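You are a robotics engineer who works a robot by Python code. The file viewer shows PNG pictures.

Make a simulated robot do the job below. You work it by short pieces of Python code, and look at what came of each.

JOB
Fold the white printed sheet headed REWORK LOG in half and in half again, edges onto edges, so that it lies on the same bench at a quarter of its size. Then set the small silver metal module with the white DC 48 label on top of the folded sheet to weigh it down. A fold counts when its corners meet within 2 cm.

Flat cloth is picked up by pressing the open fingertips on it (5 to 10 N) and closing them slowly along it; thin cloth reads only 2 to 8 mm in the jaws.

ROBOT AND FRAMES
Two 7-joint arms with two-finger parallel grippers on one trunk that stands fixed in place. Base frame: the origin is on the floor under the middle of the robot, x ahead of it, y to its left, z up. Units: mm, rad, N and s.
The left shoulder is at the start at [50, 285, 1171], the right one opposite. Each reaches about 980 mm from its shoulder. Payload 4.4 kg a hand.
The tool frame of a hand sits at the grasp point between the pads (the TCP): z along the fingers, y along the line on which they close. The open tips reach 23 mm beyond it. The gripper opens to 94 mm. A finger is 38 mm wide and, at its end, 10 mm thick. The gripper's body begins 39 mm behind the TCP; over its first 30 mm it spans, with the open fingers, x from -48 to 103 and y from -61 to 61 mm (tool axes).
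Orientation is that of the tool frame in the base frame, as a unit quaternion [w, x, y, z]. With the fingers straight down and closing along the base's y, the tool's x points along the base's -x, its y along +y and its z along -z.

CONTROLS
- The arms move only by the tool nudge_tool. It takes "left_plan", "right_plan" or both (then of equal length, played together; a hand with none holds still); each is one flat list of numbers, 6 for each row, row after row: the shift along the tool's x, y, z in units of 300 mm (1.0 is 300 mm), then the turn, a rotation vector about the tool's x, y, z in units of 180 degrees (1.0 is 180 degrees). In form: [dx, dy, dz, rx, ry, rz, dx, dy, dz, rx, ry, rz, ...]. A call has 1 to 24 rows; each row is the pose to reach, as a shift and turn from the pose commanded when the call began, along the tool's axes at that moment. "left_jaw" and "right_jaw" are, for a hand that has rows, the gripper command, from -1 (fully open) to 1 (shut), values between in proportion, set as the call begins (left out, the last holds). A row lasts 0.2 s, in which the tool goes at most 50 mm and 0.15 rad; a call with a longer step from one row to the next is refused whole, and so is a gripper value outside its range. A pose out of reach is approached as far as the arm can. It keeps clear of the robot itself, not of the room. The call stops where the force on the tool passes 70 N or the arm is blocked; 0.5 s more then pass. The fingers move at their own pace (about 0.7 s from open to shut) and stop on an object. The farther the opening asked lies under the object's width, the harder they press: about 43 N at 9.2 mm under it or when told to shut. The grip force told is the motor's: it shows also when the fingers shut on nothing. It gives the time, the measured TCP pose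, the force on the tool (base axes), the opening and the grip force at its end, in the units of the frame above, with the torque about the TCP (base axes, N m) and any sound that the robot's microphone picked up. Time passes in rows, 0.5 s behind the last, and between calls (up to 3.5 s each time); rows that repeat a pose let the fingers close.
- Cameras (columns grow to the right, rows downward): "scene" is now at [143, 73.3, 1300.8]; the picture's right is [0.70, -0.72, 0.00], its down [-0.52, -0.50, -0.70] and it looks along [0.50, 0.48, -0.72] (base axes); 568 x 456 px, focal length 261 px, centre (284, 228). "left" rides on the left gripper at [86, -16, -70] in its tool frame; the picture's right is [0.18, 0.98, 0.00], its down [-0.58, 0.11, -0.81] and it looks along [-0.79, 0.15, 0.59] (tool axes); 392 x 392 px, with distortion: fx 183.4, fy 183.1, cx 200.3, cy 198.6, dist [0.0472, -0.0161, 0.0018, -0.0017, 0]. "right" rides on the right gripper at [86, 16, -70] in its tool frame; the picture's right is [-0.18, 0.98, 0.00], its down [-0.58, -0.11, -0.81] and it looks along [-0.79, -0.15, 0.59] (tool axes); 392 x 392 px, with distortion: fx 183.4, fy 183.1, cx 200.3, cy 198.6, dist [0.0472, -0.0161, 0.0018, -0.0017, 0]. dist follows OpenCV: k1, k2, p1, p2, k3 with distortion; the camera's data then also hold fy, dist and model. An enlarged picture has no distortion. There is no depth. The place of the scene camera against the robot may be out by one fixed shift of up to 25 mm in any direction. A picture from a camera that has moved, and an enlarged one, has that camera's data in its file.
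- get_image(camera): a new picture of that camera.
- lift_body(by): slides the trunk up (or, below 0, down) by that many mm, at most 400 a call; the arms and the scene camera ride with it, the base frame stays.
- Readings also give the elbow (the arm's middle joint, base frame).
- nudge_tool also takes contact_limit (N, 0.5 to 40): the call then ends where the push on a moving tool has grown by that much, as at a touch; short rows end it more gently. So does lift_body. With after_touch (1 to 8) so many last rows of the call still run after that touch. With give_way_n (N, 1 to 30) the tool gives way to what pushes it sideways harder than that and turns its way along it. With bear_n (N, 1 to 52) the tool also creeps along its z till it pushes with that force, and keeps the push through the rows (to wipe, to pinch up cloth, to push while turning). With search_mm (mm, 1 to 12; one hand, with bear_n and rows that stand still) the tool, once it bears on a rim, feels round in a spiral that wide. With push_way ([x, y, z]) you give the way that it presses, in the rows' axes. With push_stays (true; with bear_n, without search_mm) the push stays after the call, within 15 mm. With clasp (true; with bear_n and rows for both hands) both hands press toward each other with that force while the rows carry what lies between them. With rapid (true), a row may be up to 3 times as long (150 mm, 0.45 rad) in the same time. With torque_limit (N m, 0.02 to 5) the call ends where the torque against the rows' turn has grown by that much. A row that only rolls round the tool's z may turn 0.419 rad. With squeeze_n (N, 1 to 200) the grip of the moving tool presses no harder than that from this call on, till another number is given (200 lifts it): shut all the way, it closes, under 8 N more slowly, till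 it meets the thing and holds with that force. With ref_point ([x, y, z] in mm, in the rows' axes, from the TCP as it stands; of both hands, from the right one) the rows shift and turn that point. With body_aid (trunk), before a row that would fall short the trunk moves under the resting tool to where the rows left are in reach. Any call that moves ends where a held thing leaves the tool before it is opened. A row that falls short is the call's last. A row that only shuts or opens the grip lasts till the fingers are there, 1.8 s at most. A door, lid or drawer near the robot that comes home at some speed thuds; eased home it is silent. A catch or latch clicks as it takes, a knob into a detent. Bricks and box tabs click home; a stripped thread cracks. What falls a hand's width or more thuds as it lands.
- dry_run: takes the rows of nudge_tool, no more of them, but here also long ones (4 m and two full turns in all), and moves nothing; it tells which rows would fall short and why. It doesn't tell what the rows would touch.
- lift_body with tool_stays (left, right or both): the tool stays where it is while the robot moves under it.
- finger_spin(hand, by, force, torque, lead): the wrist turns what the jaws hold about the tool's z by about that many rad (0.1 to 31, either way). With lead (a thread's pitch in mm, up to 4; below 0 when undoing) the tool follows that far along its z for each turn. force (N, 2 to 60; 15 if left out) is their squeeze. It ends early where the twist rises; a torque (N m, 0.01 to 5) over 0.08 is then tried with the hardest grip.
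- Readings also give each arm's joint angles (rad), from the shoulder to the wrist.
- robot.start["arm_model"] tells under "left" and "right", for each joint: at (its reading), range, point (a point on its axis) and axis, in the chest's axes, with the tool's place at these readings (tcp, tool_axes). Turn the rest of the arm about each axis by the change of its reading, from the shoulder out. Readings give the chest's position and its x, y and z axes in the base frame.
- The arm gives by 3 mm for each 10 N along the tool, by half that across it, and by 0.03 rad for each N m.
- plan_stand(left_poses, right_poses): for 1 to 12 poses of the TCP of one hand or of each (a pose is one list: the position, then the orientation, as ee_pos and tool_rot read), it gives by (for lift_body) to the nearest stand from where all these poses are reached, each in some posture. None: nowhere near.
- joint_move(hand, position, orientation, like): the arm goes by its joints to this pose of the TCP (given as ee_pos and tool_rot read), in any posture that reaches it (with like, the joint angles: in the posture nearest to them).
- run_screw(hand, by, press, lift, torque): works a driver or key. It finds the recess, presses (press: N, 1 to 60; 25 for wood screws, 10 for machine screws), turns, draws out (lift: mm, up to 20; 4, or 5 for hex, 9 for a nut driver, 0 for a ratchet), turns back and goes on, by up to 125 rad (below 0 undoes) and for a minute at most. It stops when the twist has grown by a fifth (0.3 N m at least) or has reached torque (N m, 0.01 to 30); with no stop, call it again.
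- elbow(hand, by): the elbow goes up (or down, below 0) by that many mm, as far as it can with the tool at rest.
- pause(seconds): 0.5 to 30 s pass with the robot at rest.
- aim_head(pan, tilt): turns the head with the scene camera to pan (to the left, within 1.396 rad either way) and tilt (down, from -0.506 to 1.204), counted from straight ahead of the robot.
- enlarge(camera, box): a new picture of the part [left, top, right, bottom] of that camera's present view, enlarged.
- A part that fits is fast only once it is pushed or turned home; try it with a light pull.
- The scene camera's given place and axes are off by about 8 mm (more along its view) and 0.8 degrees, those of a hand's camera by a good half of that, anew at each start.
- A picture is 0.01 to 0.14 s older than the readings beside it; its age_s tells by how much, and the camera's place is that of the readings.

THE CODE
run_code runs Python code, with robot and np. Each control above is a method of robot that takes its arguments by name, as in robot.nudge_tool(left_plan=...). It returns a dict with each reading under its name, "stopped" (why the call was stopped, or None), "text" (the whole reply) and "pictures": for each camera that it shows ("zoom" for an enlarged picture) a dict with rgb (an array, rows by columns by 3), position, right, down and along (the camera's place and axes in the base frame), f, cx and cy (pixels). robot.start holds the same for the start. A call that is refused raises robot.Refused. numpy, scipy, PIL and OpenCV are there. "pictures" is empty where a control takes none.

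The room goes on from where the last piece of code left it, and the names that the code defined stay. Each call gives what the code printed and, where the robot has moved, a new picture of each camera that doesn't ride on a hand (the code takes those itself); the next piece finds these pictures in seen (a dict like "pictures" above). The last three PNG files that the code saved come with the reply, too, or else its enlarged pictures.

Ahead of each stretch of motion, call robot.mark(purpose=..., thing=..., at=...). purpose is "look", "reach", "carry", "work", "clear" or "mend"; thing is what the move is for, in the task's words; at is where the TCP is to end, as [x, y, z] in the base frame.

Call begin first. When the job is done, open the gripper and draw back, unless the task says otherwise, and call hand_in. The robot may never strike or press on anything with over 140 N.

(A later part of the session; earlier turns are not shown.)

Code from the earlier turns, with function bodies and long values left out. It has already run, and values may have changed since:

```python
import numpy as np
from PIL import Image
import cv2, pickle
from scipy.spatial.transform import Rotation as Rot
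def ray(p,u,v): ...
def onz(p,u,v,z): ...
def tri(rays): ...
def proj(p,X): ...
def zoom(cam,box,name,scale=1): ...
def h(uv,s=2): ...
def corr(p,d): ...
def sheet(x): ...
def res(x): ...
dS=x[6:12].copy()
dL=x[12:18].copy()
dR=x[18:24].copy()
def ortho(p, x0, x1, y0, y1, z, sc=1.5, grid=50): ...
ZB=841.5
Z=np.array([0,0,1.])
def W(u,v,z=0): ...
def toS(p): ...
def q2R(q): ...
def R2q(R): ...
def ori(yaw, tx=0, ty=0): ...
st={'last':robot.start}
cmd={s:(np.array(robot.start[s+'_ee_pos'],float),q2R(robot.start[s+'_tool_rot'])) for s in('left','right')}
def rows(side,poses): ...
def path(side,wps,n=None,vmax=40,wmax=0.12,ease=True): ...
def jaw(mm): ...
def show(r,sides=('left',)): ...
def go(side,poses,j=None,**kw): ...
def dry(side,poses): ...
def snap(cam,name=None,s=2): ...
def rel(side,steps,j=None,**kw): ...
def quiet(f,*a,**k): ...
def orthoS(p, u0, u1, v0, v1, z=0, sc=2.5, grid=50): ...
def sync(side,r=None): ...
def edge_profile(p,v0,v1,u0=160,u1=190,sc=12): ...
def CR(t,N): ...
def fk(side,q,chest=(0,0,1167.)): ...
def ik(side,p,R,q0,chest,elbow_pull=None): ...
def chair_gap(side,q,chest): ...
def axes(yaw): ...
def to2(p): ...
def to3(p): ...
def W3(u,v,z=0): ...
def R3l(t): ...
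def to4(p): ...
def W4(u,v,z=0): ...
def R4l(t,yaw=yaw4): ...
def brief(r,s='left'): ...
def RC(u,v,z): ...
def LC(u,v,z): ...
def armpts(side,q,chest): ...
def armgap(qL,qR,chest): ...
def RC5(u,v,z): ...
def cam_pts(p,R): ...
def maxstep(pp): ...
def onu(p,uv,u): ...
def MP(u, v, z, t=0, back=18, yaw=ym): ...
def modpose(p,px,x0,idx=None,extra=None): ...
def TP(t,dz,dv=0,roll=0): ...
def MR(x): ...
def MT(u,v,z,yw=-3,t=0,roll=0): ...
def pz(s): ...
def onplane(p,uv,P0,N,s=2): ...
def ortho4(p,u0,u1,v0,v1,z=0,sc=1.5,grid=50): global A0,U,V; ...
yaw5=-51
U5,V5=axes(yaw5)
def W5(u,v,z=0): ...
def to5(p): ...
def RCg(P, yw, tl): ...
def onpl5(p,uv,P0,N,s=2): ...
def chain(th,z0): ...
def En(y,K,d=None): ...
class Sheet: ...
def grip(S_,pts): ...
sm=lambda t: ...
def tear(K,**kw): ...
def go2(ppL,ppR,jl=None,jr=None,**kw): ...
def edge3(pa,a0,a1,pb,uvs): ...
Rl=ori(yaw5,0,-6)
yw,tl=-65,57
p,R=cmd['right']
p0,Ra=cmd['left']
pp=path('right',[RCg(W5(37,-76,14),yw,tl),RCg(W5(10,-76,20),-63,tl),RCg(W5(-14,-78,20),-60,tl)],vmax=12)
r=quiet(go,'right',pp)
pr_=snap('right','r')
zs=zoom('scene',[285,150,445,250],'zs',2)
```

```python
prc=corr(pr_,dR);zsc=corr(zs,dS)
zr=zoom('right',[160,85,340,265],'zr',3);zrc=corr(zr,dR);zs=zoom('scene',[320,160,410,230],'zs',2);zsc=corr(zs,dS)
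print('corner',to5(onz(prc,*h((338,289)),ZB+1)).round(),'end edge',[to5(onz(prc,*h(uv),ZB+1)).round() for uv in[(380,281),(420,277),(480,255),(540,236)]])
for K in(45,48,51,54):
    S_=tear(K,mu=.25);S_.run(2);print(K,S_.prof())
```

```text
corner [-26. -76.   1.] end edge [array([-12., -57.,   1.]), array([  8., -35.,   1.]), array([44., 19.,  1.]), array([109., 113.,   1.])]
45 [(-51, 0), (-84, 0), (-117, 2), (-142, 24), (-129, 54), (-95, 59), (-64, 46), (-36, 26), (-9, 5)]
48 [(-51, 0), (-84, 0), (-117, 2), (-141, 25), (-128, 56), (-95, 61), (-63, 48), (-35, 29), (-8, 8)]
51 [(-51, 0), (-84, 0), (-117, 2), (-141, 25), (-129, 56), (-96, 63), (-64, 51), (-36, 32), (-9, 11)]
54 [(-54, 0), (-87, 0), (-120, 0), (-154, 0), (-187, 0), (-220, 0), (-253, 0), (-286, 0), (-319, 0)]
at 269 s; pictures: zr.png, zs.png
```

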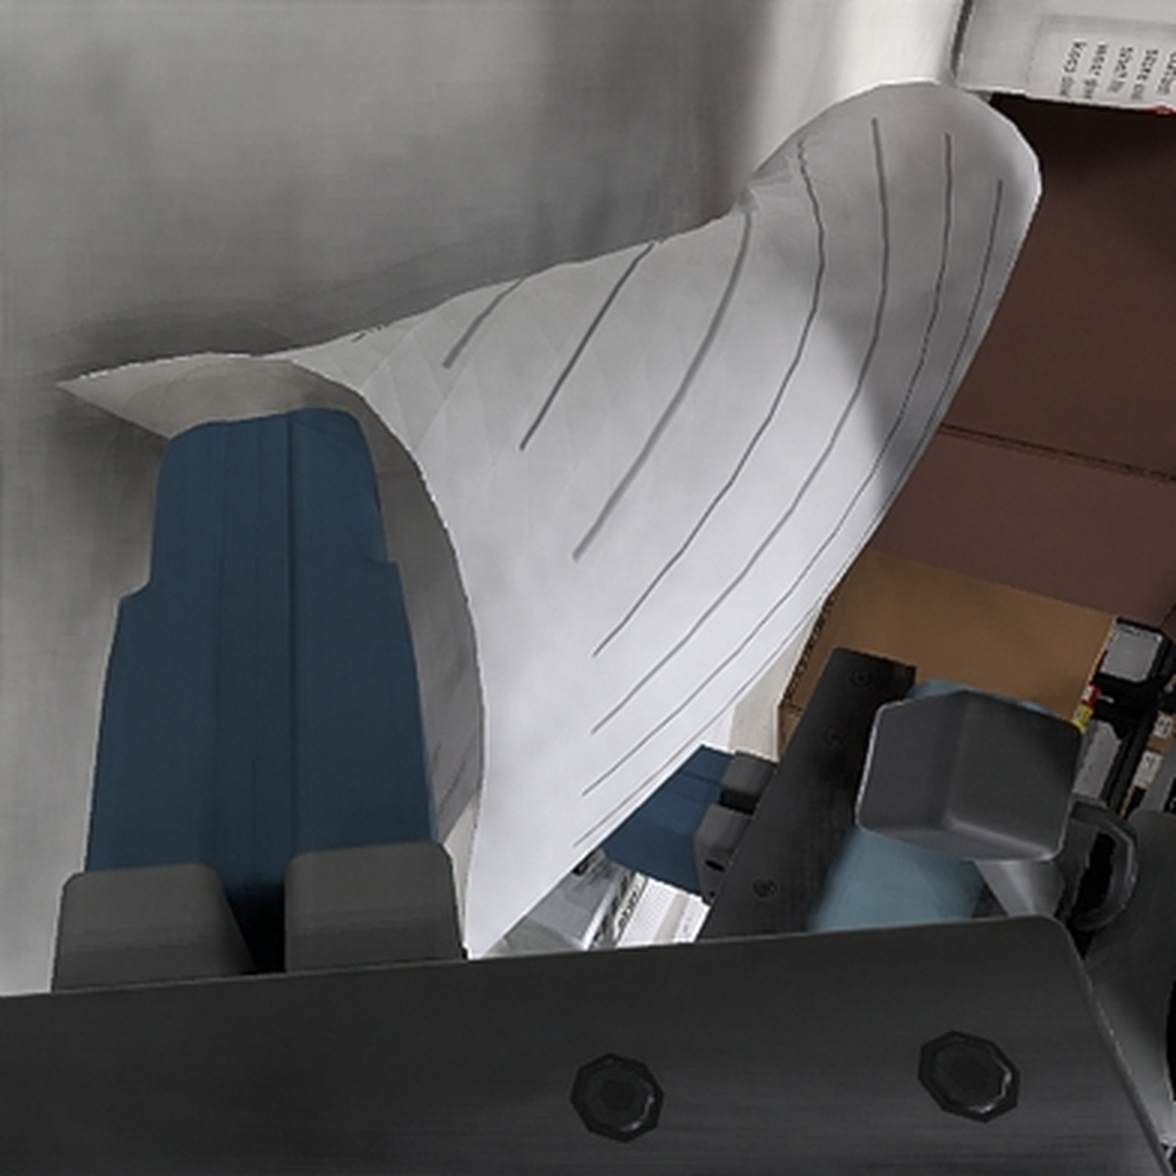

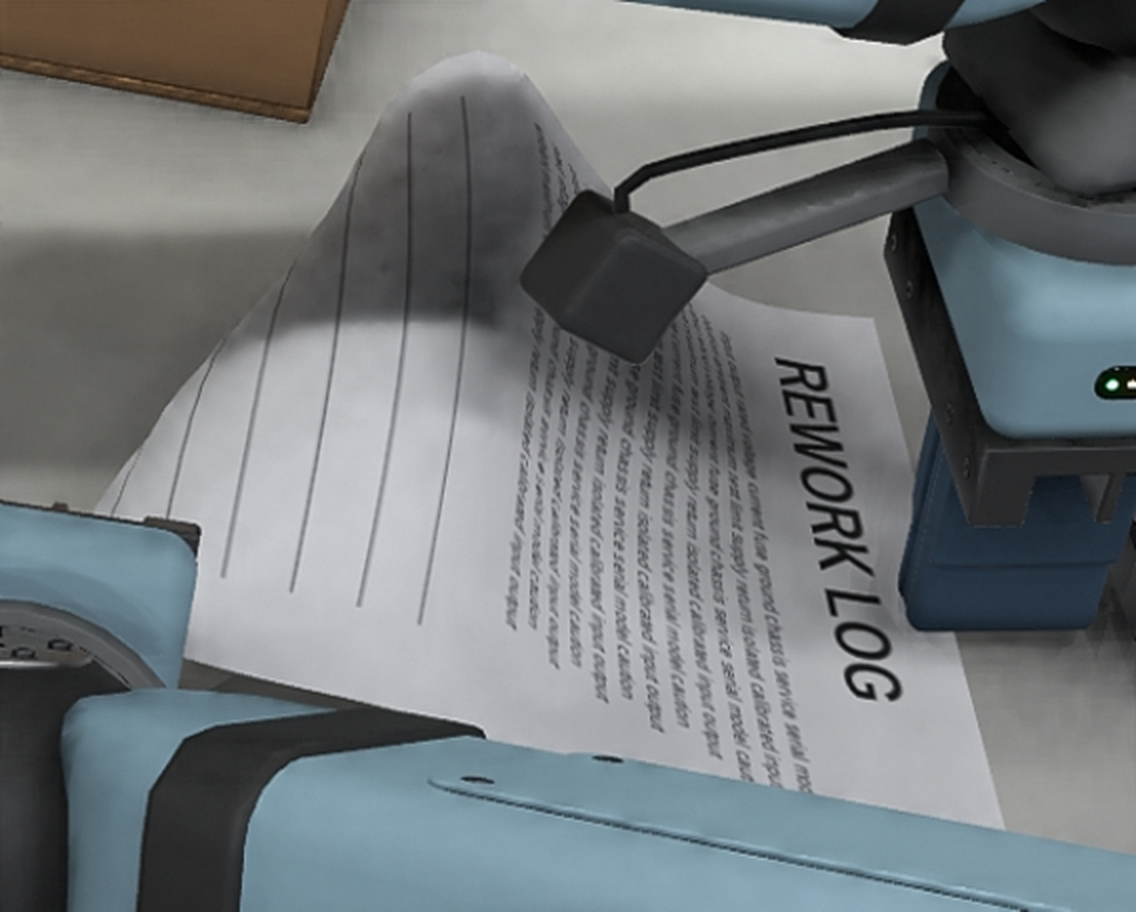

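```python
import inspect
pS=snap('scene','s'); pL=snap('left','l'); pR=snap('right','r')
print({k:(to5(v[0]),) for k,v in cmd.items()})
```

```text
{'left': (array([197.80775894,   2.99466959,  23.8       ]),), 'right': (array([-16.33592805, -92.74846926,  39.23606235]),)}
at 269 s; pictures: s.png, l.png, r.png
```

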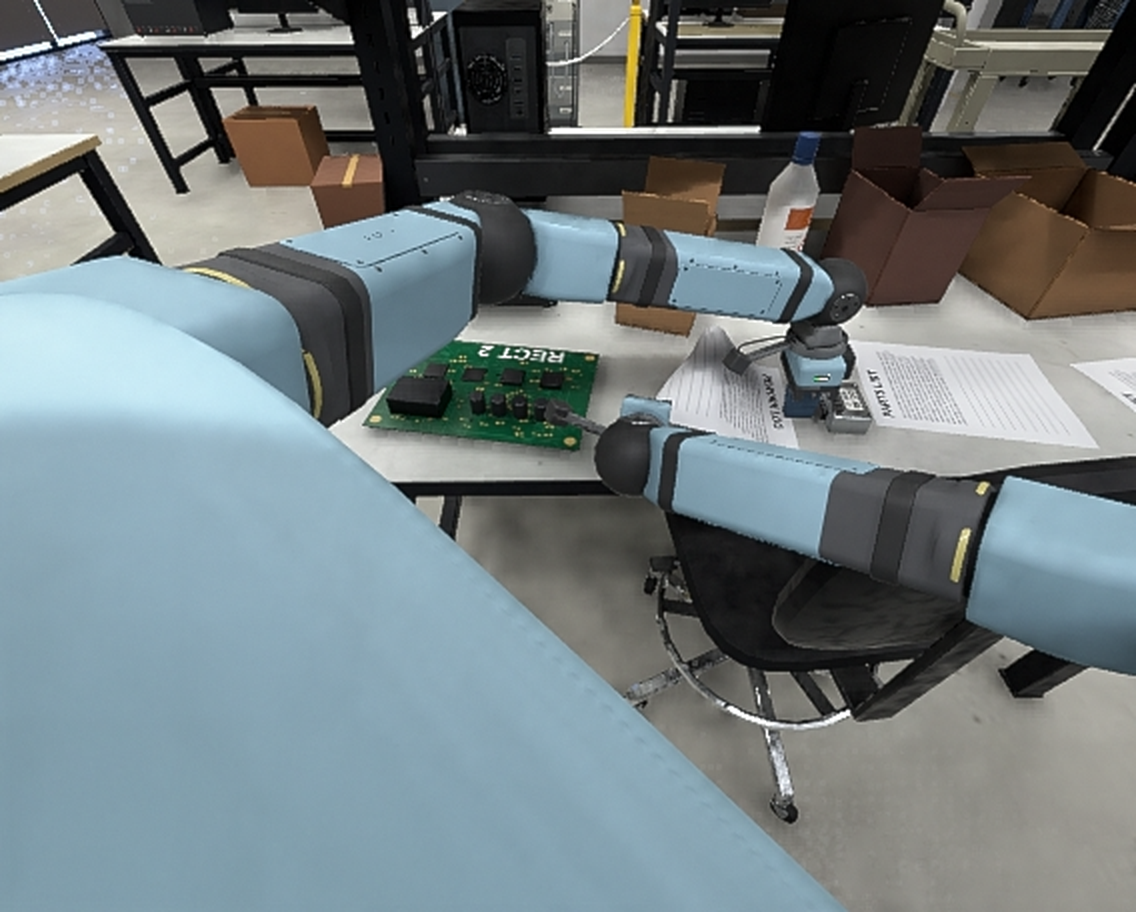

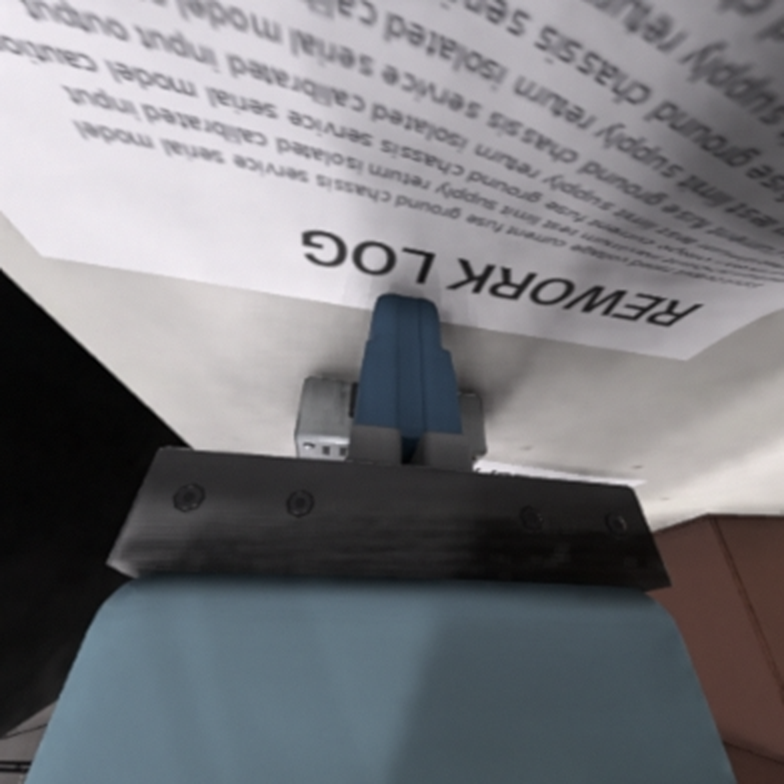

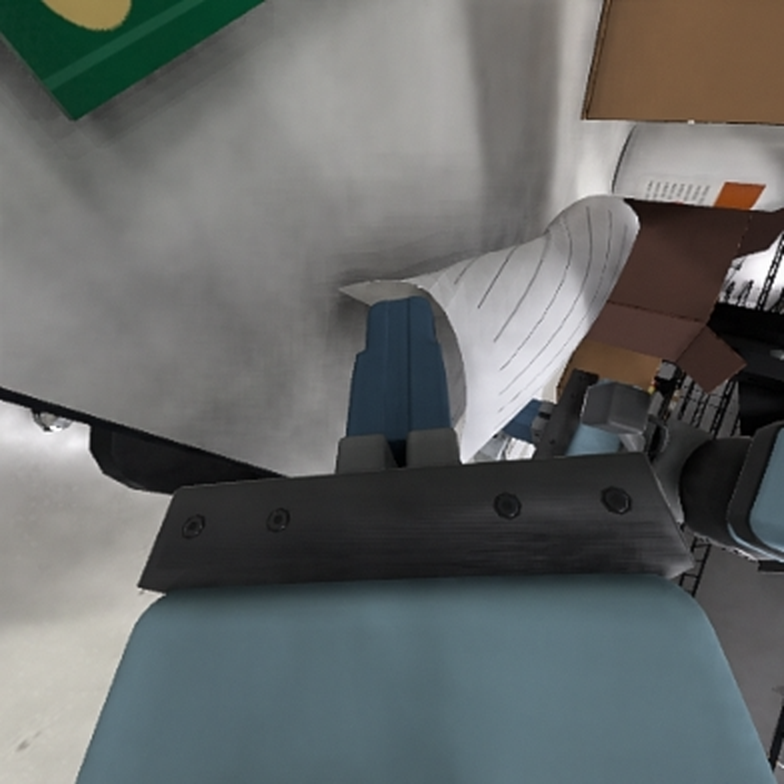

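```python
zS=zoom('scene',[300,140,440,240],'zs')
zR=zoom('right',[150,70,340,250],'zr')
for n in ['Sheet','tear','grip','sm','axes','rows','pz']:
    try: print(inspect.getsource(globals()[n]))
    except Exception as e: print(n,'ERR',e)
```

```text
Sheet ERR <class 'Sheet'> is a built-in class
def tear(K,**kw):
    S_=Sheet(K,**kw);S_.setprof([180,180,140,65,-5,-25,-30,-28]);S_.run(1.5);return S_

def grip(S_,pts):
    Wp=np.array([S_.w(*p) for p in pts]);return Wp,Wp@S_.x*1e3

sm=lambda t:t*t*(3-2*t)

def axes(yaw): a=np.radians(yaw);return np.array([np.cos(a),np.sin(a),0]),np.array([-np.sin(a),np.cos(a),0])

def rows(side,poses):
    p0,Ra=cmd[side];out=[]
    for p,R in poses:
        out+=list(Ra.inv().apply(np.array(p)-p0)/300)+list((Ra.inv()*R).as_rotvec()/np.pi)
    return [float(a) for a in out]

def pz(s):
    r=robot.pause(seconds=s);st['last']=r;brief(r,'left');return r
at 269 s; pictures: zs.png, zr.png
```

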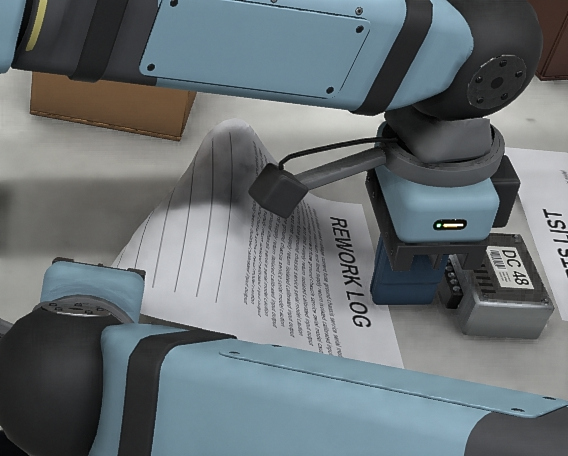

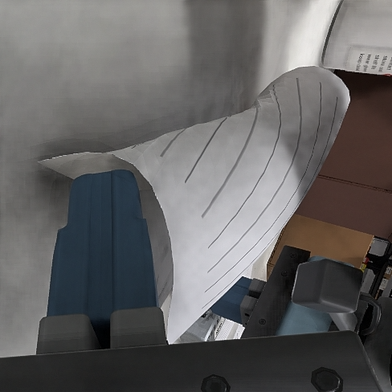

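```python
import copy,time
def state0(K,mu,flip=False):
    S_=Sheet(K,mu=mu)
    S_.setprof([180,150,95,30,-25,-40,-25,-5],x0=205);
    Wp,g=grip(S_,[(130,-9),(130,9),(120,0)]);g=np.array([[196.5,-9,0],[196.5,9,0],[186.5,0,0]],float)
    S_.run(1.0,Wp,lambda t:g)
    W2,g2=grip(S_,[(-138,-105)]);WW=np.vstack([Wp,W2]);e=np.array([[-26,-80,0.]])
    S_.run(2.0,WW,lambda t:np.vstack([g,g2+(e-g2)*sm(t)+np.array([0,0,10])*np.sin(np.pi*t)]))
    S_.run(1.0,WW,lambda t:np.vstack([g,e]))
    return S_,Wp,g
t0=time.time()
for K in (48,):
    S0,Wp0,g0=state0(K,.25)
    for j in range(5): print(j,S0.prof(j))
    print((S0.x.reshape(9,5,3)[0]*1e3).round())
print(time.time()-t0)
```

```text
0 [(-26, 0), (-24, 34), (-1, 60), (32, 50), (60, 29), (89, 12), (122, 3), (157, 0), (191, 0)]
1 [(-42, 4), (-25, 34), (4, 53), (38, 48), (67, 30), (97, 13), (130, 2), (164, 0), (198, 0)]
2 [(-46, 3), (-21, 27), (9, 44), (43, 44), (74, 29), (104, 13), (137, 2), (171, 0), (205, 0)]
3 [(-46, 0), (-17, 18), (13, 35), (48, 38), (80, 28), (111, 12), (144, 2), (178, 0), (212, 0)]
4 [(-46, 0), (-14, 11), (18, 25), (52, 31), (86, 24), (118, 12), (151, 2), (185, 0), (220, 0)]
[[-26. -81.   0.]
 [-42. -31.   4.]
 [-46.  22.   3.]
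 [-46.  75.   0.]
 [-46. 127.   0.]]
1.6414320468902588
at 269 s; pictures: none, as the robot has not moved
```

```python
import matplotlib
def draw(S_,p,name,img=None,s=2):
    im=cv2.resize(p['rgb'],None,fx=s,fy=s,interpolation=cv2.INTER_CUBIC).copy()
    X=S_.x*1e3
    uv=np.array([proj(p,W5(*a)) for a in X])*s
    for a,b in S_.E:
        if abs(a-b) in (1,S_.ny): cv2.line(im,tuple(int(c) for c in uv[a]),tuple(int(c) for c in uv[b]),(255,0,0),1,cv2.LINE_AA)
    Image.fromarray(im).save(name+'.png')
import cv2
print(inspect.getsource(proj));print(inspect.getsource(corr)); print(W5(0,0,0), ZB)
```

```text
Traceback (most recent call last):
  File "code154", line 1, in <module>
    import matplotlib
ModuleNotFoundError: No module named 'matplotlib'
at 269 s; pictures: none, as the robot has not moved
```

```python
import cv2
print(W5(0,0,0), ZB)
```

```text
[613.98824841 389.14089436 841.5       ] 841.5
at 269 s; pictures: none, as the robot has not moved
```

```python
def draw(S_,p,name,s=2):
    im=cv2.resize(p['rgb'],None,fx=s,fy=s,interpolation=cv2.INTER_CUBIC).copy()
    X=S_.x*1e3
    uv=np.array([proj(p,W5(*a)) for a in X])*s
    for a,b in S_.E:
        if abs(a-b) in (1,S_.ny): cv2.line(im,tuple(int(c) for c in uv[a]),tuple(int(c) for c in uv[b]),(255,0,0),1,cv2.LINE_AA)
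    Image.fromarray(im).save(name+'.png')
def state0(K,mu,far=(110,80)):
    S_=Sheet(K,mu=mu)
    S_.setprof([180,150,95,30,-45,-60,-25,-5],x0=205)
    g=np.array([[196.5,-9,0],[196.5,9,0],[186.5,0,0],[196.5,-100,0],[196.5,100,0]],float)
    Wp,_=grip(S_,[(130,-9),(130,9),(120,0),(130,-100),(130,100)])
    W2,g2=grip(S_,[(-138,-105),(-138,105)]);WW=np.vstack([Wp,W2]);e=np.array([[-26,-76,0.],[*far,0]])
    S_.run(2.0,WW,lambda t:np.vstack([g,g2+(e-g2)*sm(t)]))
    S_.run(1.0,WW,lambda t:np.vstack([g,e]))
    S_.run(1.5,WW[[0,1,2,5]],lambda t:np.vstack([g[:3],e[:1]]))
    return S_,Wp[:3],g[:3]
S0,Wp0,g0=state0(48,.3)
for j in range(5): print(j,S0.prof(j))
print((S0.x.reshape(9,5,3)[0]*1e3).round())
draw(S0,corr(zS,dS),'o1');draw(S0,corr(pR,dR),'o2')
```

```text
0 [(-26, 0), (-25, 35), (-2, 60), (31, 51), (58, 31), (88, 13), (121, 3), (155, 1), (189, 0)]
1 [(-42, 4), (-25, 34), (4, 54), (38, 49), (67, 31), (96, 13), (129, 3), (163, 0), (197, 0)]
2 [(-45, 3), (-20, 28), (9, 45), (44, 45), (75, 31), (104, 14), (137, 2), (171, 0), (205, 0)]
3 [(-44, 0), (-15, 19), (15, 36), (50, 39), (82, 29), (113, 13), (145, 2), (179, 0), (213, 0)]
4 [(-43, 0), (-10, 12), (21, 26), (55, 32), (89, 26), (121, 13), (153, 2), (187, 0), (221, 0)]
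[[-26. -77.   0.]
 [-42. -26.   4.]
 [-45.  26.   3.]
 [-44.  79.   0.]
 [-43. 132.   0.]]
at 269 s; pictures: o1.png, o2.png
```

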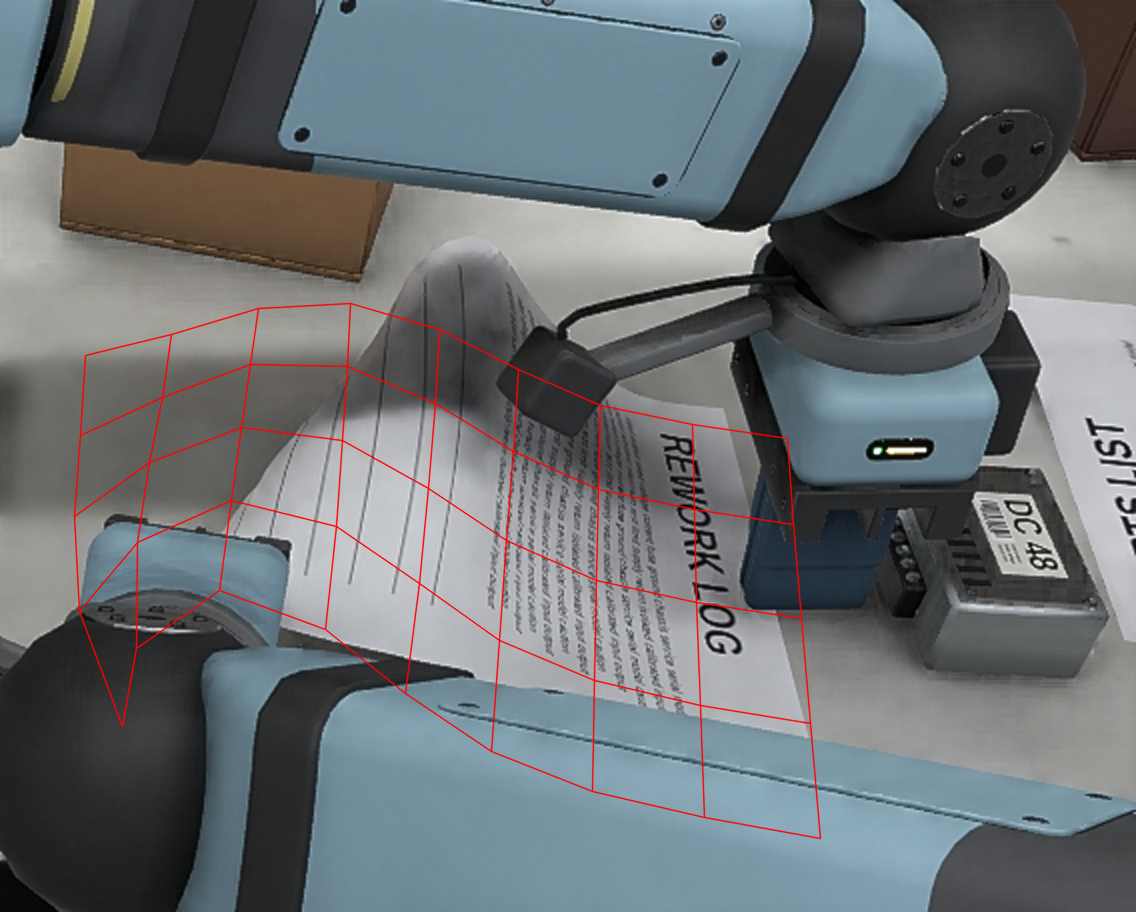

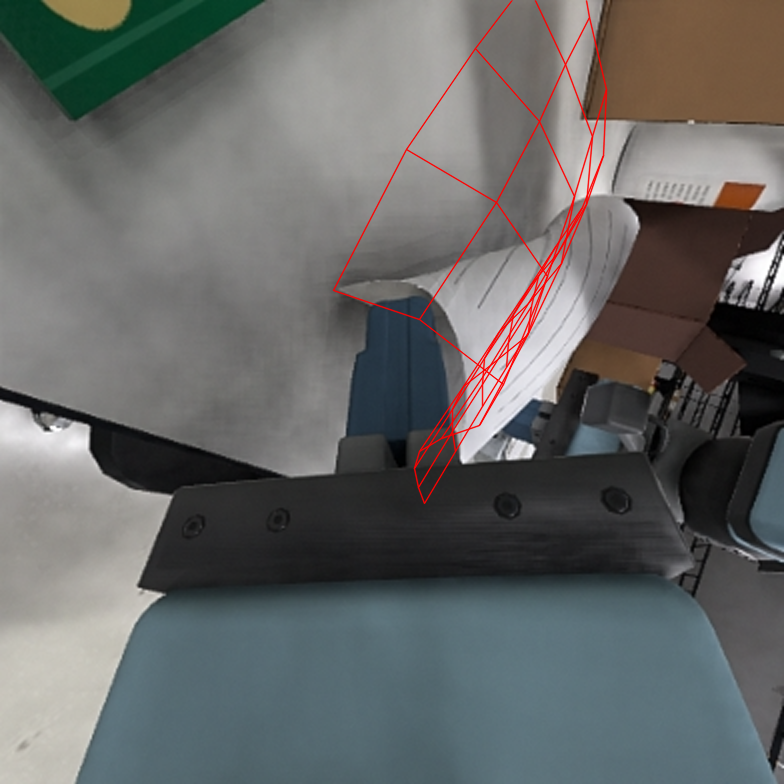

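```python
cL=corr(pL,dL);cR=corr(pR,dR);cS=corr(zS,dS)
Pb=W5(0,0,-1)
print('text corners',onpl5(cL,(45,257),Pb,Z).round(),onpl5(cL,(688,360),Pb,Z).round())
print('scene far text corner',onpl5(cS,(725,408),Pb,Z).round(), 'edge pt',onpl5(cS,(808,735),Pb,Z).round())
print('front ruled corner',onpl5(cR,(338,290),Pb,Z).round())
def state0(K,mu,far=(110,80),rot=8,fc=(-26,-76),pin_front=True):
    S_=Sheet(K,mu=mu)
    S_.setprof([180,150,95,30,-45,-60,-25,-5],x0=205)
    pts=[(130,-9),(130,9),(120,0),(130,-100),(130,100)]
    Rz=Rot.from_euler('z',rot,degrees=True)
    g=Rz.apply(np.array([[a-138.5,b,0] for a,b in pts]))+[205,0,0]
    Wp,g1=grip(S_,pts)
    W2,g2=grip(S_,[(-138,-105),(-138,105)]);WW=np.vstack([Wp,W2]);e=np.array([[*fc,0.],[*far,0]])
    S_.run(1.5,WW,lambda t:np.vstack([g1+(g-g1)*sm(t),g2+(e-g2)*sm(t)]))
    S_.run(.7,WW,lambda t:np.vstack([g,e]))
    S1=copy.deepcopy(S_)
    S_.run(1.5,WW[[0,1,2,5]] if pin_front else Wp[:3],lambda t:np.vstack([g[:3],e[:1]]) if pin_front else g[:3])
    return S_,Wp[:3],g[:3],S1
for K in (36,42,48):
  for mu in (.3,.6):
    for far in((110,80),(135,60)):
        S0,Wp0,g0,S1=state0(K,mu,far)
        print(K,mu,far,'far edge',S0.prof(4)[:7],'corner',(S0.x[4]*1e3).round())
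draw(S1,cS,'o1');draw(S1,cR,'o2')
```

```text
text corners [197. -98.  -1.] [202. 114.  -1.]
scene far text corner [202. 122.  -1.] edge pt [196. -58.  -1.]
front ruled corner [-24. -74.  -1.]
36 0.3 (110, 80) far edge [(-48, 0), (-15, 11), (17, 23), (52, 24), (85, 15), (117, 4), (151, 0)] corner [-48. 129.   0.]
36 0.3 (135, 60) far edge [(-48, 0), (-15, 11), (17, 23), (52, 24), (85, 15), (117, 4), (151, 0)] corner [-48. 129.   0.]
36 0.6 (110, 80) far edge [(-45, 0), (-13, 13), (19, 27), (53, 29), (86, 18), (117, 5), (151, 0)] corner [-45. 130.   0.]
36 0.6 (135, 60) far edge [(-48, 0), (-15, 11), (17, 22), (52, 24), (85, 15), (117, 4), (151, 0)] corner [-48. 130.   0.]
42 0.3 (110, 80) far edge [(-44, 0), (-12, 13), (20, 27), (54, 31), (87, 22), (119, 8), (152, 0)] corner [-44. 130.  -0.]
42 0.3 (135, 60) far edge [(-43, 0), (-12, 14), (20, 28), (54, 32), (87, 22), (119, 8), (152, 0)] corner [-43. 130.   0.]
42 0.6 (110, 80) far edge [(-43, 0), (-11, 13), (20, 28), (55, 31), (88, 22), (119, 8), (152, 0)] corner [-43. 131.   0.]
42 0.6 (135, 60) far edge [(-47, 0), (-14, 11), (19, 23), (53, 26), (86, 18), (119, 7), (152, 0)] corner [-47. 130.  -0.]
48 0.3 (110, 80) far edge [(-41, 0), (-10, 14), (21, 29), (56, 34), (89, 27), (120, 12), (152, 1)] corner [-41. 131.   0.]
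48 0.3 (135, 60) far edge [(-39, 0), (-9, 16), (22, 31), (56, 37), (90, 29), (120, 14), (152, 2)] corner [-39. 131.   0.]
48 0.6 (110, 80) far edge [(-45, 0), (-12, 11), (20, 24), (54, 28), (88, 21), (120, 9), (153, 0)] corner [-45. 131.   0.]
48 0.6 (135, 60) far edge [(-44, 0), (-11, 12), (21, 26), (55, 31), (88, 23), (120, 10), (153, 0)] corner [-44. 131.   0.]
at 269 s; pictures: o1.png, o2.png
```

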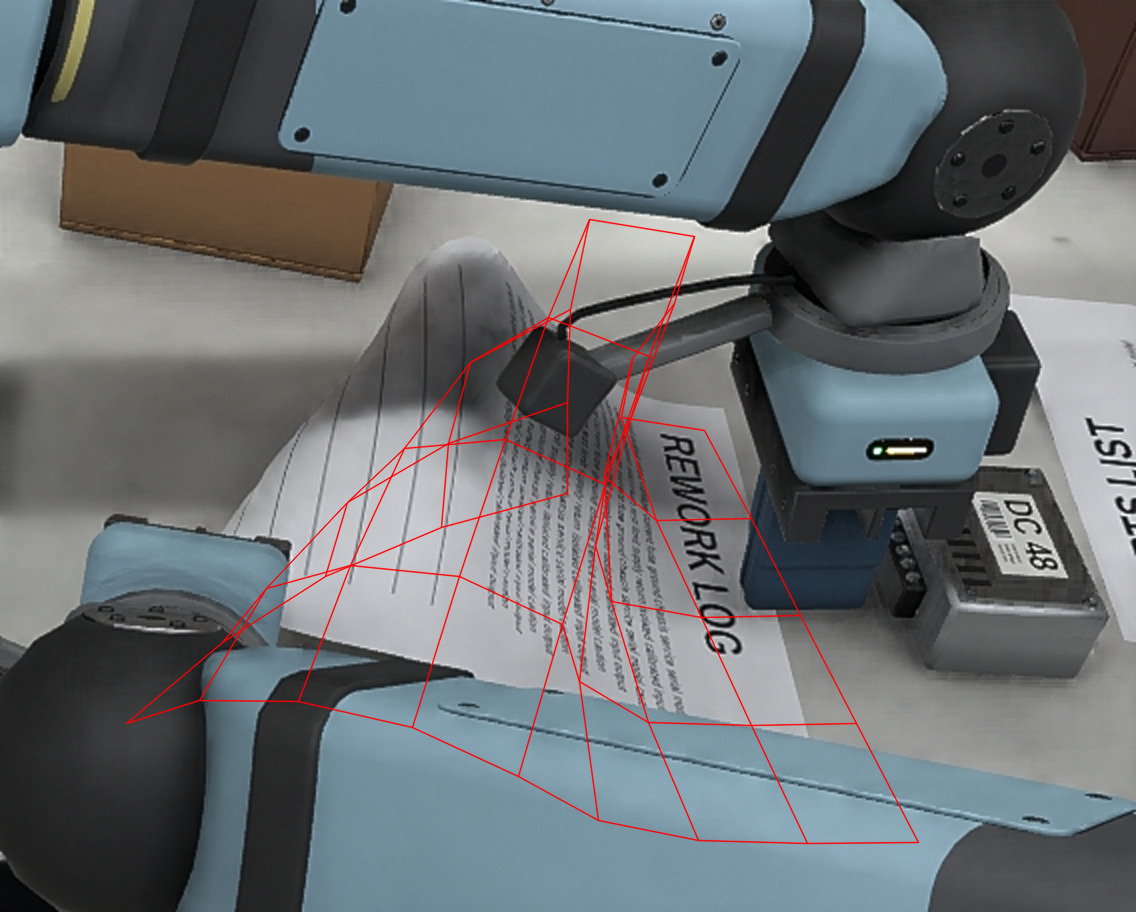

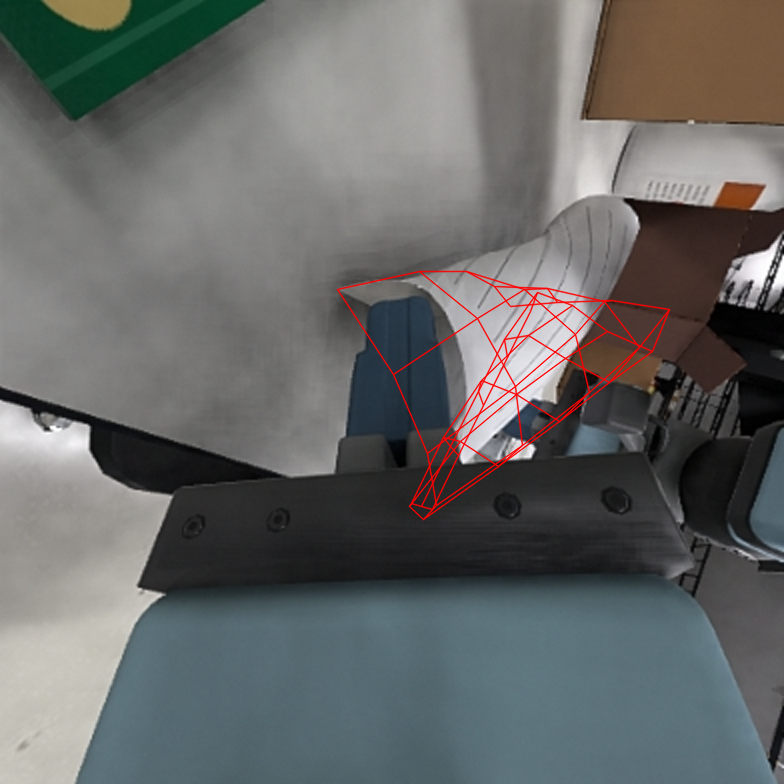

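```python
def state0(K,mu,fc=(-24,-74),far=None,ang=[180,180,140,65,-5,-25,-30,-28],alt=False):
    S_=Sheet(K,mu=mu,alt=alt)
    S_.setprof(ang,x0=200);S_.x[:,1]+=.008
    pts=[(132,-14),(132,4),(122,-5)]
    Wp,g1=grip(S_,pts);g=np.array([[200+a-138.5,b+8,0] for a,b in pts],float)
    S_.run(1.,Wp,lambda t:g1+(g-g1)*sm(t))
    W2,g2=grip(S_,[(-138,-105)]);WW=np.vstack([Wp,W2]);e=np.array([[*fc,0.]])
    ext=None
    if far is not None:
        W3,g3=grip(S_,[(-138,105)]);e3=np.array([[*far,0.]])
        S_.run(2.,np.vstack([WW,W3]),lambda t:np.vstack([g,g2+(e-g2)*sm(t),g3+(e3-g3)*sm(t)]))
    else: S_.run(2.5,WW,lambda t:np.vstack([g,g2+(e-g2)*sm(t)]))
    S1=copy.deepcopy(S_)
    S_.run(1.5,WW,lambda t:np.vstack([g,e]))
    return S_,Wp,g,S1
for K in (30,40,48):
  for mu in (.3,.6):
    for far in(None,(120,80)):
        S0,Wp0,g0,S1=state0(K,mu,far=far)
        print(K,mu,far,'far edge',S0.prof(4)[:7],'corner',(S0.x[4]*1e3).round())
draw(S1,cS,'o1');draw(S1,cR,'o2')
```

```text
30 0.3 None far edge [(126, 0), (102, 0), (78, 5), (69, 35), (99, 53), (130, 39), (157, 18)] corner [126.  73.   0.]
30 0.3 (120, 80) far edge [(119, 0), (93, 0), (68, 8), (66, 41), (98, 52), (128, 37), (155, 15)] corner [119.  80.   0.]
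30 0.6 None far edge [(141, 0), (119, 0), (97, 0), (81, 21), (101, 50), (134, 42), (161, 21)] corner [141.  58.   0.]
30 0.6 (120, 80) far edge [(120, 0), (95, 0), (70, 7), (66, 40), (98, 52), (129, 37), (156, 16)] corner [120.  80.   0.]
40 0.3 None far edge [(118, 0), (92, 0), (68, 12), (68, 46), (99, 59), (131, 45), (157, 23)] corner [118.  81.   0.]
40 0.3 (120, 80) far edge [(115, 0), (89, 0), (65, 14), (67, 48), (99, 59), (130, 45), (157, 23)] corner [115.  84.   0.]
40 0.6 None far edge [(141, 0), (119, 0), (97, 2), (83, 26), (103, 54), (136, 48), (163, 27)] corner [141.  58.   0.]
40 0.6 (120, 80) far edge [(120, 0), (95, 0), (71, 12), (69, 45), (100, 59), (131, 46), (158, 24)] corner [120.  80.   0.]
48 0.3 None far edge [(-50, 0), (-17, 12), (14, 26), (48, 33), (82, 27), (114, 15), (147, 4)] corner [-50. 133.  -0.]
48 0.3 (120, 80) far edge [(-50, 0), (-17, 12), (14, 26), (48, 33), (82, 27), (114, 15), (147, 4)] corner [-50. 133.   0.]
48 0.6 None far edge [(141, 0), (118, 0), (96, 4), (84, 29), (104, 57), (137, 51), (164, 30)] corner [141.  58.   0.]
48 0.6 (120, 80) far edge [(120, 0), (95, 0), (71, 14), (71, 48), (101, 63), (133, 50), (159, 28)] corner [120.  80.   0.]
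at 269 s; pictures: o1.png, o2.png
```

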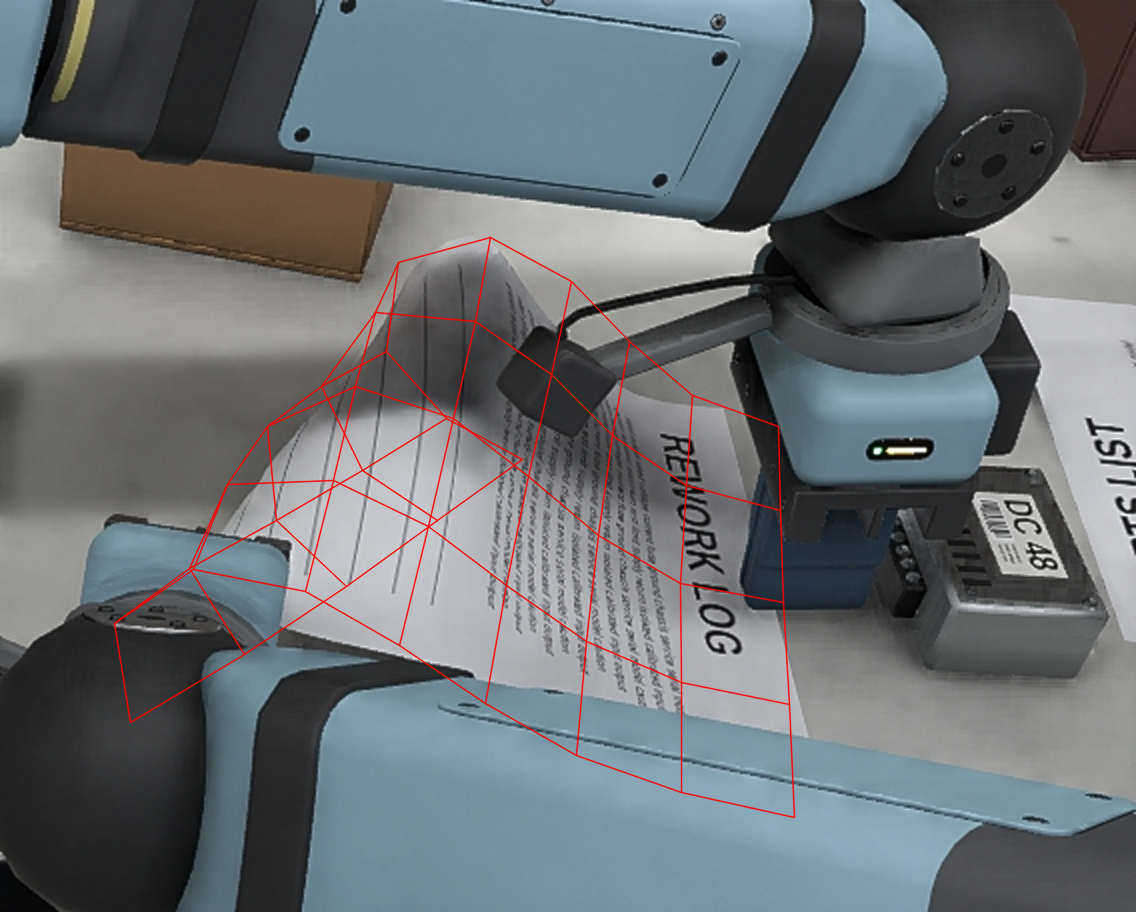

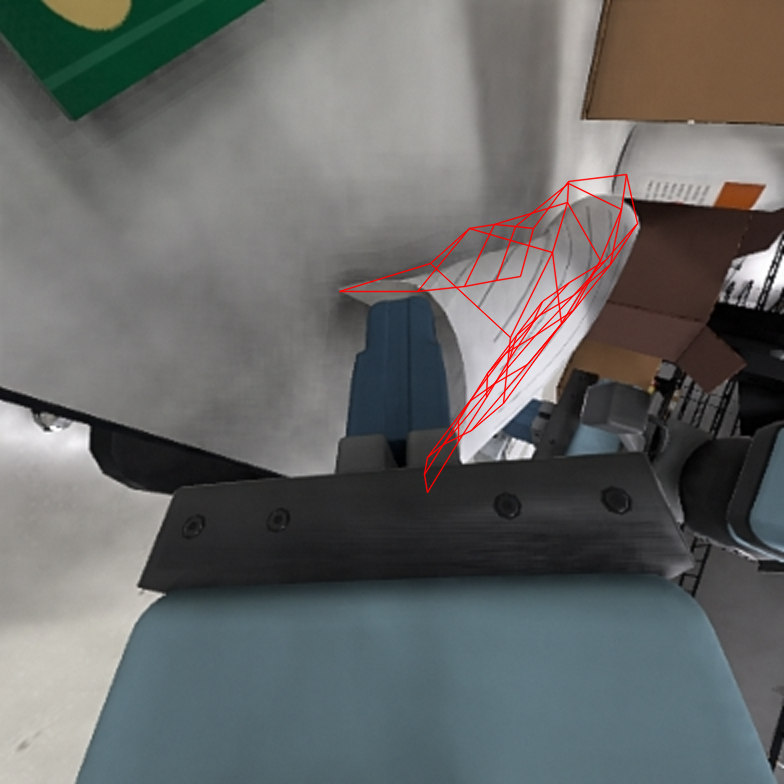

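```python
states={}
for K,mu in ((30,.6),(40,.3),(40,.6),(48,.6)):
    S0,Wp0,g0,_=state0(K,mu,far=(132,68));states[K,mu]=(S0,Wp0,g0)
    print(K,mu,'front edge',(S0.x.reshape(9,5,3)[:4,0]*1e3).round().tolist(),'corner',(S0.x[4]*1e3).round())
def trial(key,gp,wps,T=1.5):
    S0,Wp0,g0=states[key];S_=copy.deepcopy(S0)
    W2,g2=grip(S_,[gp]);WW=np.vstack([Wp0,W2]);cur=g2[0];out=[]
    for e in wps:
        e=np.array(e,float);S_.run(T,WW,lambda t:np.vstack([g0,cur+(e-cur)*sm(t)]));cur=e
        S_.run(.3,WW,lambda t:np.vstack([g0,cur]));out.append((S_.x[4]*1e3).round().astype(int).tolist())
    return out,S_
for key in states:
    gp=(-104,-98)
    for wps in ([(-38,-88,15)],[(-30,-85,60),(-38,-88,15)],[(-15,-80,100),(-38,-88,15)],[(10,-75,140),(-38,-88,15)],[(-20,-130,60),(-38,-88,15)],[(-40,-20,80),(-38,-88,15)]):
        print(key,wps[0],trial(key,gp,wps,1.2)[0])
```

```text
30 0.6 front edge [[-24.0, -75.0, 0.0], [-37.0, -55.0, 25.0], [-14.0, -57.0, 51.0], [20.0, -65.0, 50.0]] corner [132.  68.   0.]
40 0.3 front edge [[-24.0, -75.0, 0.0], [-34.0, -61.0, 30.0], [-10.0, -63.0, 56.0], [23.0, -70.0, 54.0]] corner [117.  82.   0.]
40 0.6 front edge [[-24.0, -75.0, 0.0], [-34.0, -57.0, 28.0], [-12.0, -59.0, 54.0], [22.0, -67.0, 55.0]] corner [132.  68.   0.]
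48 0.6 front edge [[-24.0, -75.0, 0.0], [-32.0, -59.0, 30.0], [-10.0, -61.0, 56.0], [24.0, -68.0, 57.0]] corner [132.  68.   0.]
(30, 0.6) (-38, -88, 15) [[88, 75, 0]]
(30, 0.6) (-30, -85, 60) [[82, 62, 0], [62, 74, 0]]
(30, 0.6) (-15, -80, 100) [[-73, 106, 32], [-77, 113, 0]]
(30, 0.6) (10, -75, 140) [[-73, 98, 66], [-77, 113, 0]]
(30, 0.6) (-20, -130, 60) [[-94, 58, 14], [-77, 113, 0]]
(30, 0.6) (-40, -20, 80) [[96, 81, 0], [-76, 114, 0]]
(40, 0.3) (-38, -88, 15) [[72, 86, 0]]
(40, 0.3) (-30, -85, 60) [[-80, 106, 7], [-76, 113, 0]]
(40, 0.3) (-15, -80, 100) [[-80, 101, 28], [-76, 113, 0]]
(40, 0.3) (10, -75, 140) [[-71, 100, 69], [-76, 113, 0]]
(40, 0.3) (-20, -130, 60) [[-95, 53, 0], [-76, 113, 0]]
(40, 0.3) (-40, -20, 80) [[-50, 163, 3], [-76, 114, 0]]
(40, 0.6) (-38, -88, 15) [[86, 77, 0]]
(40, 0.6) (-30, -85, 60) [[74, 67, 0], [-76, 114, 0]]
(40, 0.6) (-15, -80, 100) [[-80, 100, 26], [-77, 113, 0]]
(40, 0.6) (10, -75, 140) [[-72, 99, 68], [-77, 113, 0]]
(40, 0.6) (-20, -130, 60) [[-95, 53, 0], [-77, 113, 0]]
(40, 0.6) (-40, -20, 80) [[54, 122, 0], [-76, 114, 0]]
(48, 0.6) (-38, -88, 15) [[85, 78, 0]]
(48, 0.6) (-30, -85, 60) [[-72, 115, 32], [-77, 113, 0]]
(48, 0.6) (-15, -80, 100) [[-79, 101, 30], [-77, 113, 0]]
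(48, 0.6) (10, -75, 140) [[-69, 102, 72], [-77, 113, 0]]
(48, 0.6) (-20, -130, 60) [[-95, 53, 0], [-77, 113, 0]]
(48, 0.6) (-40, -20, 80) [[-49, 166, 6], [-76, 114, 0]]
at 269 s; pictures: none, as the robot has not moved
```

```python
cZR=corr(zR,dR)
# front edge: scene rays against the ray fan of the right camera
Rpts=[(110,152),(135,168),(152,188),(168,225),(175,260),(173,300),(168,340)]
Spts=[(283,630),(330,641),(380,654),(430,665),(470,675)]
Rp=np.array([np.interp(np.linspace(0,6,200),np.arange(7),np.array(Rpts)[:,k]) for k in(0,1)]).T
for sp in Spts:
    o,d=ray(cS,*h(sp,2));best=None
    for rp in Rp:
        o2,d2=ray(cZR,*rp);n=np.cross(d,d2);dist=abs((o2-o)@n)/np.linalg.norm(n)
        t=np.linalg.lstsq(np.c_[d,-d2],o2-o,rcond=None)[0]
        if best is None or dist<best[0]: best=(dist,to5(o+t[0]*d),rp)
    print(sp,round(best[0],1),best[1].round(),best[2].round())
for v in(-70,-80,-90):
    print(v,[onpl5(cZR,p,W5(0,v,0),V5,1).round().tolist() for p in Rpts])
r=st['last'];print([k for k in r.keys()])
```

```text
(283, 630) 0.0 [ 19. -74.  43.] [175. 269.]
(330, 641) 0.1 [ 34. -76.  43.] [173. 291.]
(380, 654) 0.1 [ 49. -80.  41.] [172. 310.]
(430, 665) 0.1 [ 65. -81.  39.] [170. 323.]
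(470, 675) 0.1 [ 77. -82.  38.] [169. 333.]
-70 [[-33.0, -70.0, 28.0], [-29.0, -70.0, 35.0], [-22.0, -70.0, 39.0], [-4.0, -70.0, 42.0], [20.0, -70.0, 42.0], [64.0, -70.0, 35.0], [144.0, -70.0, 22.0]]
-80 [[-46.0, -80.0, 38.0], [-42.0, -80.0, 44.0], [-36.0, -80.0, 47.0], [-22.0, -80.0, 50.0], [-2.0, -80.0, 49.0], [35.0, -80.0, 44.0], [102.0, -80.0, 33.0]]
-90 [[-58.0, -90.0, 48.0], [-56.0, -90.0, 53.0], [-51.0, -90.0, 55.0], [-39.0, -90.0, 57.0], [-23.0, -90.0, 57.0], [6.0, -90.0, 53.0], [60.0, -90.0, 44.0]]
['stopped', 'text', 'time_s', 'left_ee_pos', 'left_tool_rot', 'left_force', 'left_still pressing with', 'left_torque', 'left_opening', 'left_finger_force', 'left_joint angles', 'left_elbow', 'right_ee_pos', 'right_tool_rot', 'right_force', 'right_torque', 'right_opening', 'right_finger_force', 'right_joint angles', 'right_elbow', "right joints allow a turn about the tool's z of", 'trunk travel left (down, up)', 'chest position', 'chest axes', 'head pan, tilt', 'pictures']
at 269 s; pictures: none, as the robot has not moved
```

```python
def trial2(key,gx,wps,T=1.2,tl=57):
    S0,Wp0,g0=states[key];S_=copy.deepcopy(S0)
    pts=[(gx-15,-103),(gx+15,-103),(gx,-78)]
    W2,g2=grip(S_,pts);WW=np.vstack([Wp0,W2]);out=[];cur=g2
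    for e in wps:
        p,yw_,roll=np.array(e[:3],float),e[3],e[4]
        loc=np.array([[-15,0,0],[15,0,0],[0,25*np.sin(np.radians(tl)),-25*np.cos(np.radians(tl))]])
        nx=p+(Rot.from_euler('z',yw_,degrees=True)*Rot.from_euler('y',roll,degrees=True)).apply(loc)
        S_.run(T,WW,lambda t:np.vstack([g0,cur+(nx-cur)*sm(t)]));cur=nx
        S_.run(.3,WW,lambda t:np.vstack([g0,cur]));out.append((S_.x[4]*1e3).round().astype(int).tolist())
    return out,S_
for key in states:
    for wps in ([(28,-85,90,-5,0)],[(42,-85,115,-5,15)],[(55,-85,130,-5,25)],[(35,-120,90,-5,15)],[(45,-115,110,-5,20)]):
        print(key,wps[0],trial2(key,-52,[(15,-74,45,-9,0)]+wps+[(12,-97,25,0,0)])[0][1:])
```

```text
(30, 0.6) (28, -85, 90, -5, 0) [[117, 59, 0], [114, 71, 1]]
(30, 0.6) (42, -85, 115, -5, 15) [[104, 45, 0], [93, 36, 0]]
(30, 0.6) (55, -85, 130, -5, 25) [[93, 37, 0], [86, 39, 0]]
(30, 0.6) (35, -120, 90, -5, 15) [[104, 28, 0], [134, 28, 0]]
(30, 0.6) (45, -115, 110, -5, 20) [[98, 22, 0], [98, 22, 0]]
(40, 0.3) (28, -85, 90, -5, 0) [[120, 54, 0], [56, 107, 0]]
(40, 0.3) (42, -85, 115, -5, 15) [[101, 41, 0], [52, 80, 2]]
(40, 0.3) (55, -85, 130, -5, 25) [[70, 37, 0], [-82, 101, 0]]
(40, 0.3) (35, -120, 90, -5, 15) [[101, 27, 0], [56, 107, 0]]
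(40, 0.3) (45, -115, 110, -5, 20) [[90, 21, 0], [51, 80, 2]]
(40, 0.6) (28, -85, 90, -5, 0) [[112, 64, 0], [113, 66, 0]]
(40, 0.6) (42, -85, 115, -5, 15) [[100, 47, 0], [87, 45, 0]]
(40, 0.6) (55, -85, 130, -5, 25) [[87, 40, 0], [81, 41, 0]]
(40, 0.6) (35, -120, 90, -5, 15) [[99, 33, 0], [112, 41, 0]]
(40, 0.6) (45, -115, 110, -5, 20) [[92, 25, 0], [93, 30, 0]]
(48, 0.6) (28, -85, 90, -5, 0) [[110, 65, 0], [108, 66, 0]]
(48, 0.6) (42, -85, 115, -5, 15) [[98, 49, 0], [85, 49, 0]]
(48, 0.6) (55, -85, 130, -5, 25) [[83, 42, 0], [78, 43, 0]]
(48, 0.6) (35, -120, 90, -5, 15) [[95, 36, 0], [108, 38, 0]]
(48, 0.6) (45, -115, 110, -5, 20) [[88, 27, 0], [89, 35, 0]]
at 269 s; pictures: none, as the robot has not moved
```

```python
for key in [(30,.6),(40,.3),(48,.6)]:
    for gx,st0 in((-80,(-8,-72,43,-9,0)),(-100,(-25,-72,38,-9,0))):
        d=gx+52
        for wps in ([(30+d,-85,100,-5,0)],[(45+d,-85,130,-5,20)],[(35+d,-120,100,-5,10)],[(60+d,-100,160,-5,25)]):
            print(key,gx,wps[0],trial2(key,gx,[st0]+wps+[(12+d,-97,25,0,0)],T=1.)[0][1:])
```

```text
(30, 0.6) -80 (2, -85, 100, -5, 0) [[85, 39, 0], [80, 45, 0]]
(30, 0.6) -80 (17, -85, 130, -5, 20) [[48, 32, 0], [18, 43, 0]]
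(30, 0.6) -80 (7, -120, 100, -5, 10) [[61, 18, 0], [67, 13, 0]]
(30, 0.6) -80 (32, -100, 160, -5, 25) [[-75, 32, 30], [-82, 102, 0]]
(30, 0.6) -100 (-18, -85, 100, -5, 0) [[85, -12, 0], [68, 14, 0]]
(30, 0.6) -100 (-3, -85, 130, -5, 20) [[48, -10, 0], [14, 55, 0]]
(30, 0.6) -100 (-13, -120, 100, -5, 10) [[59, -25, 0], [67, 14, 0]]
(30, 0.6) -100 (12, -100, 160, -5, 25) [[-82, 45, 38], [-81, 103, 0]]
(40, 0.3) -80 (2, -85, 100, -5, 0) [[70, 50, 0], [39, 78, 0]]
(40, 0.3) -80 (17, -85, 130, -5, 20) [[-74, 60, 0], [-81, 103, 0]]
(40, 0.3) -80 (7, -120, 100, -5, 10) [[32, 26, 0], [-82, 102, 0]]
(40, 0.3) -80 (32, -100, 160, -5, 25) [[-81, 48, 50], [-82, 103, 0]]
(40, 0.3) -100 (-18, -85, 100, -5, 0) [[-69, 94, 0], [-81, 104, 0]]
(40, 0.3) -100 (-3, -85, 130, -5, 20) [[-81, 90, 39], [-81, 104, 0]]
(40, 0.3) -100 (-13, -120, 100, -5, 10) [[-91, 50, 0], [-81, 103, 0]]
(40, 0.3) -100 (12, -100, 160, -5, 25) [[-83, 59, 57], [-81, 103, 0]]
(48, 0.6) -80 (2, -85, 100, -5, 0) [[82, 43, 0], [56, 67, 0]]
(48, 0.6) -80 (17, -85, 130, -5, 20) [[30, 41, 0], [-81, 103, 0]]
(48, 0.6) -80 (7, -120, 100, -5, 10) [[51, 24, 0], [-82, 103, 0]]
(48, 0.6) -80 (32, -100, 160, -5, 25) [[-80, 54, 57], [-82, 102, 0]]
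(48, 0.6) -100 (-18, -85, 100, -5, 0) [[50, 40, 0], [-81, 104, 0]]
(48, 0.6) -100 (-3, -85, 130, -5, 20) [[-79, 94, 46], [-81, 103, 0]]
(48, 0.6) -100 (-13, -120, 100, -5, 10) [[-91, 50, 0], [-81, 103, 0]]
(48, 0.6) -100 (12, -100, 160, -5, 25) [[-80, 69, 69], [-81, 103, 0]]
at 269 s; pictures: none, as the robot has not moved
```

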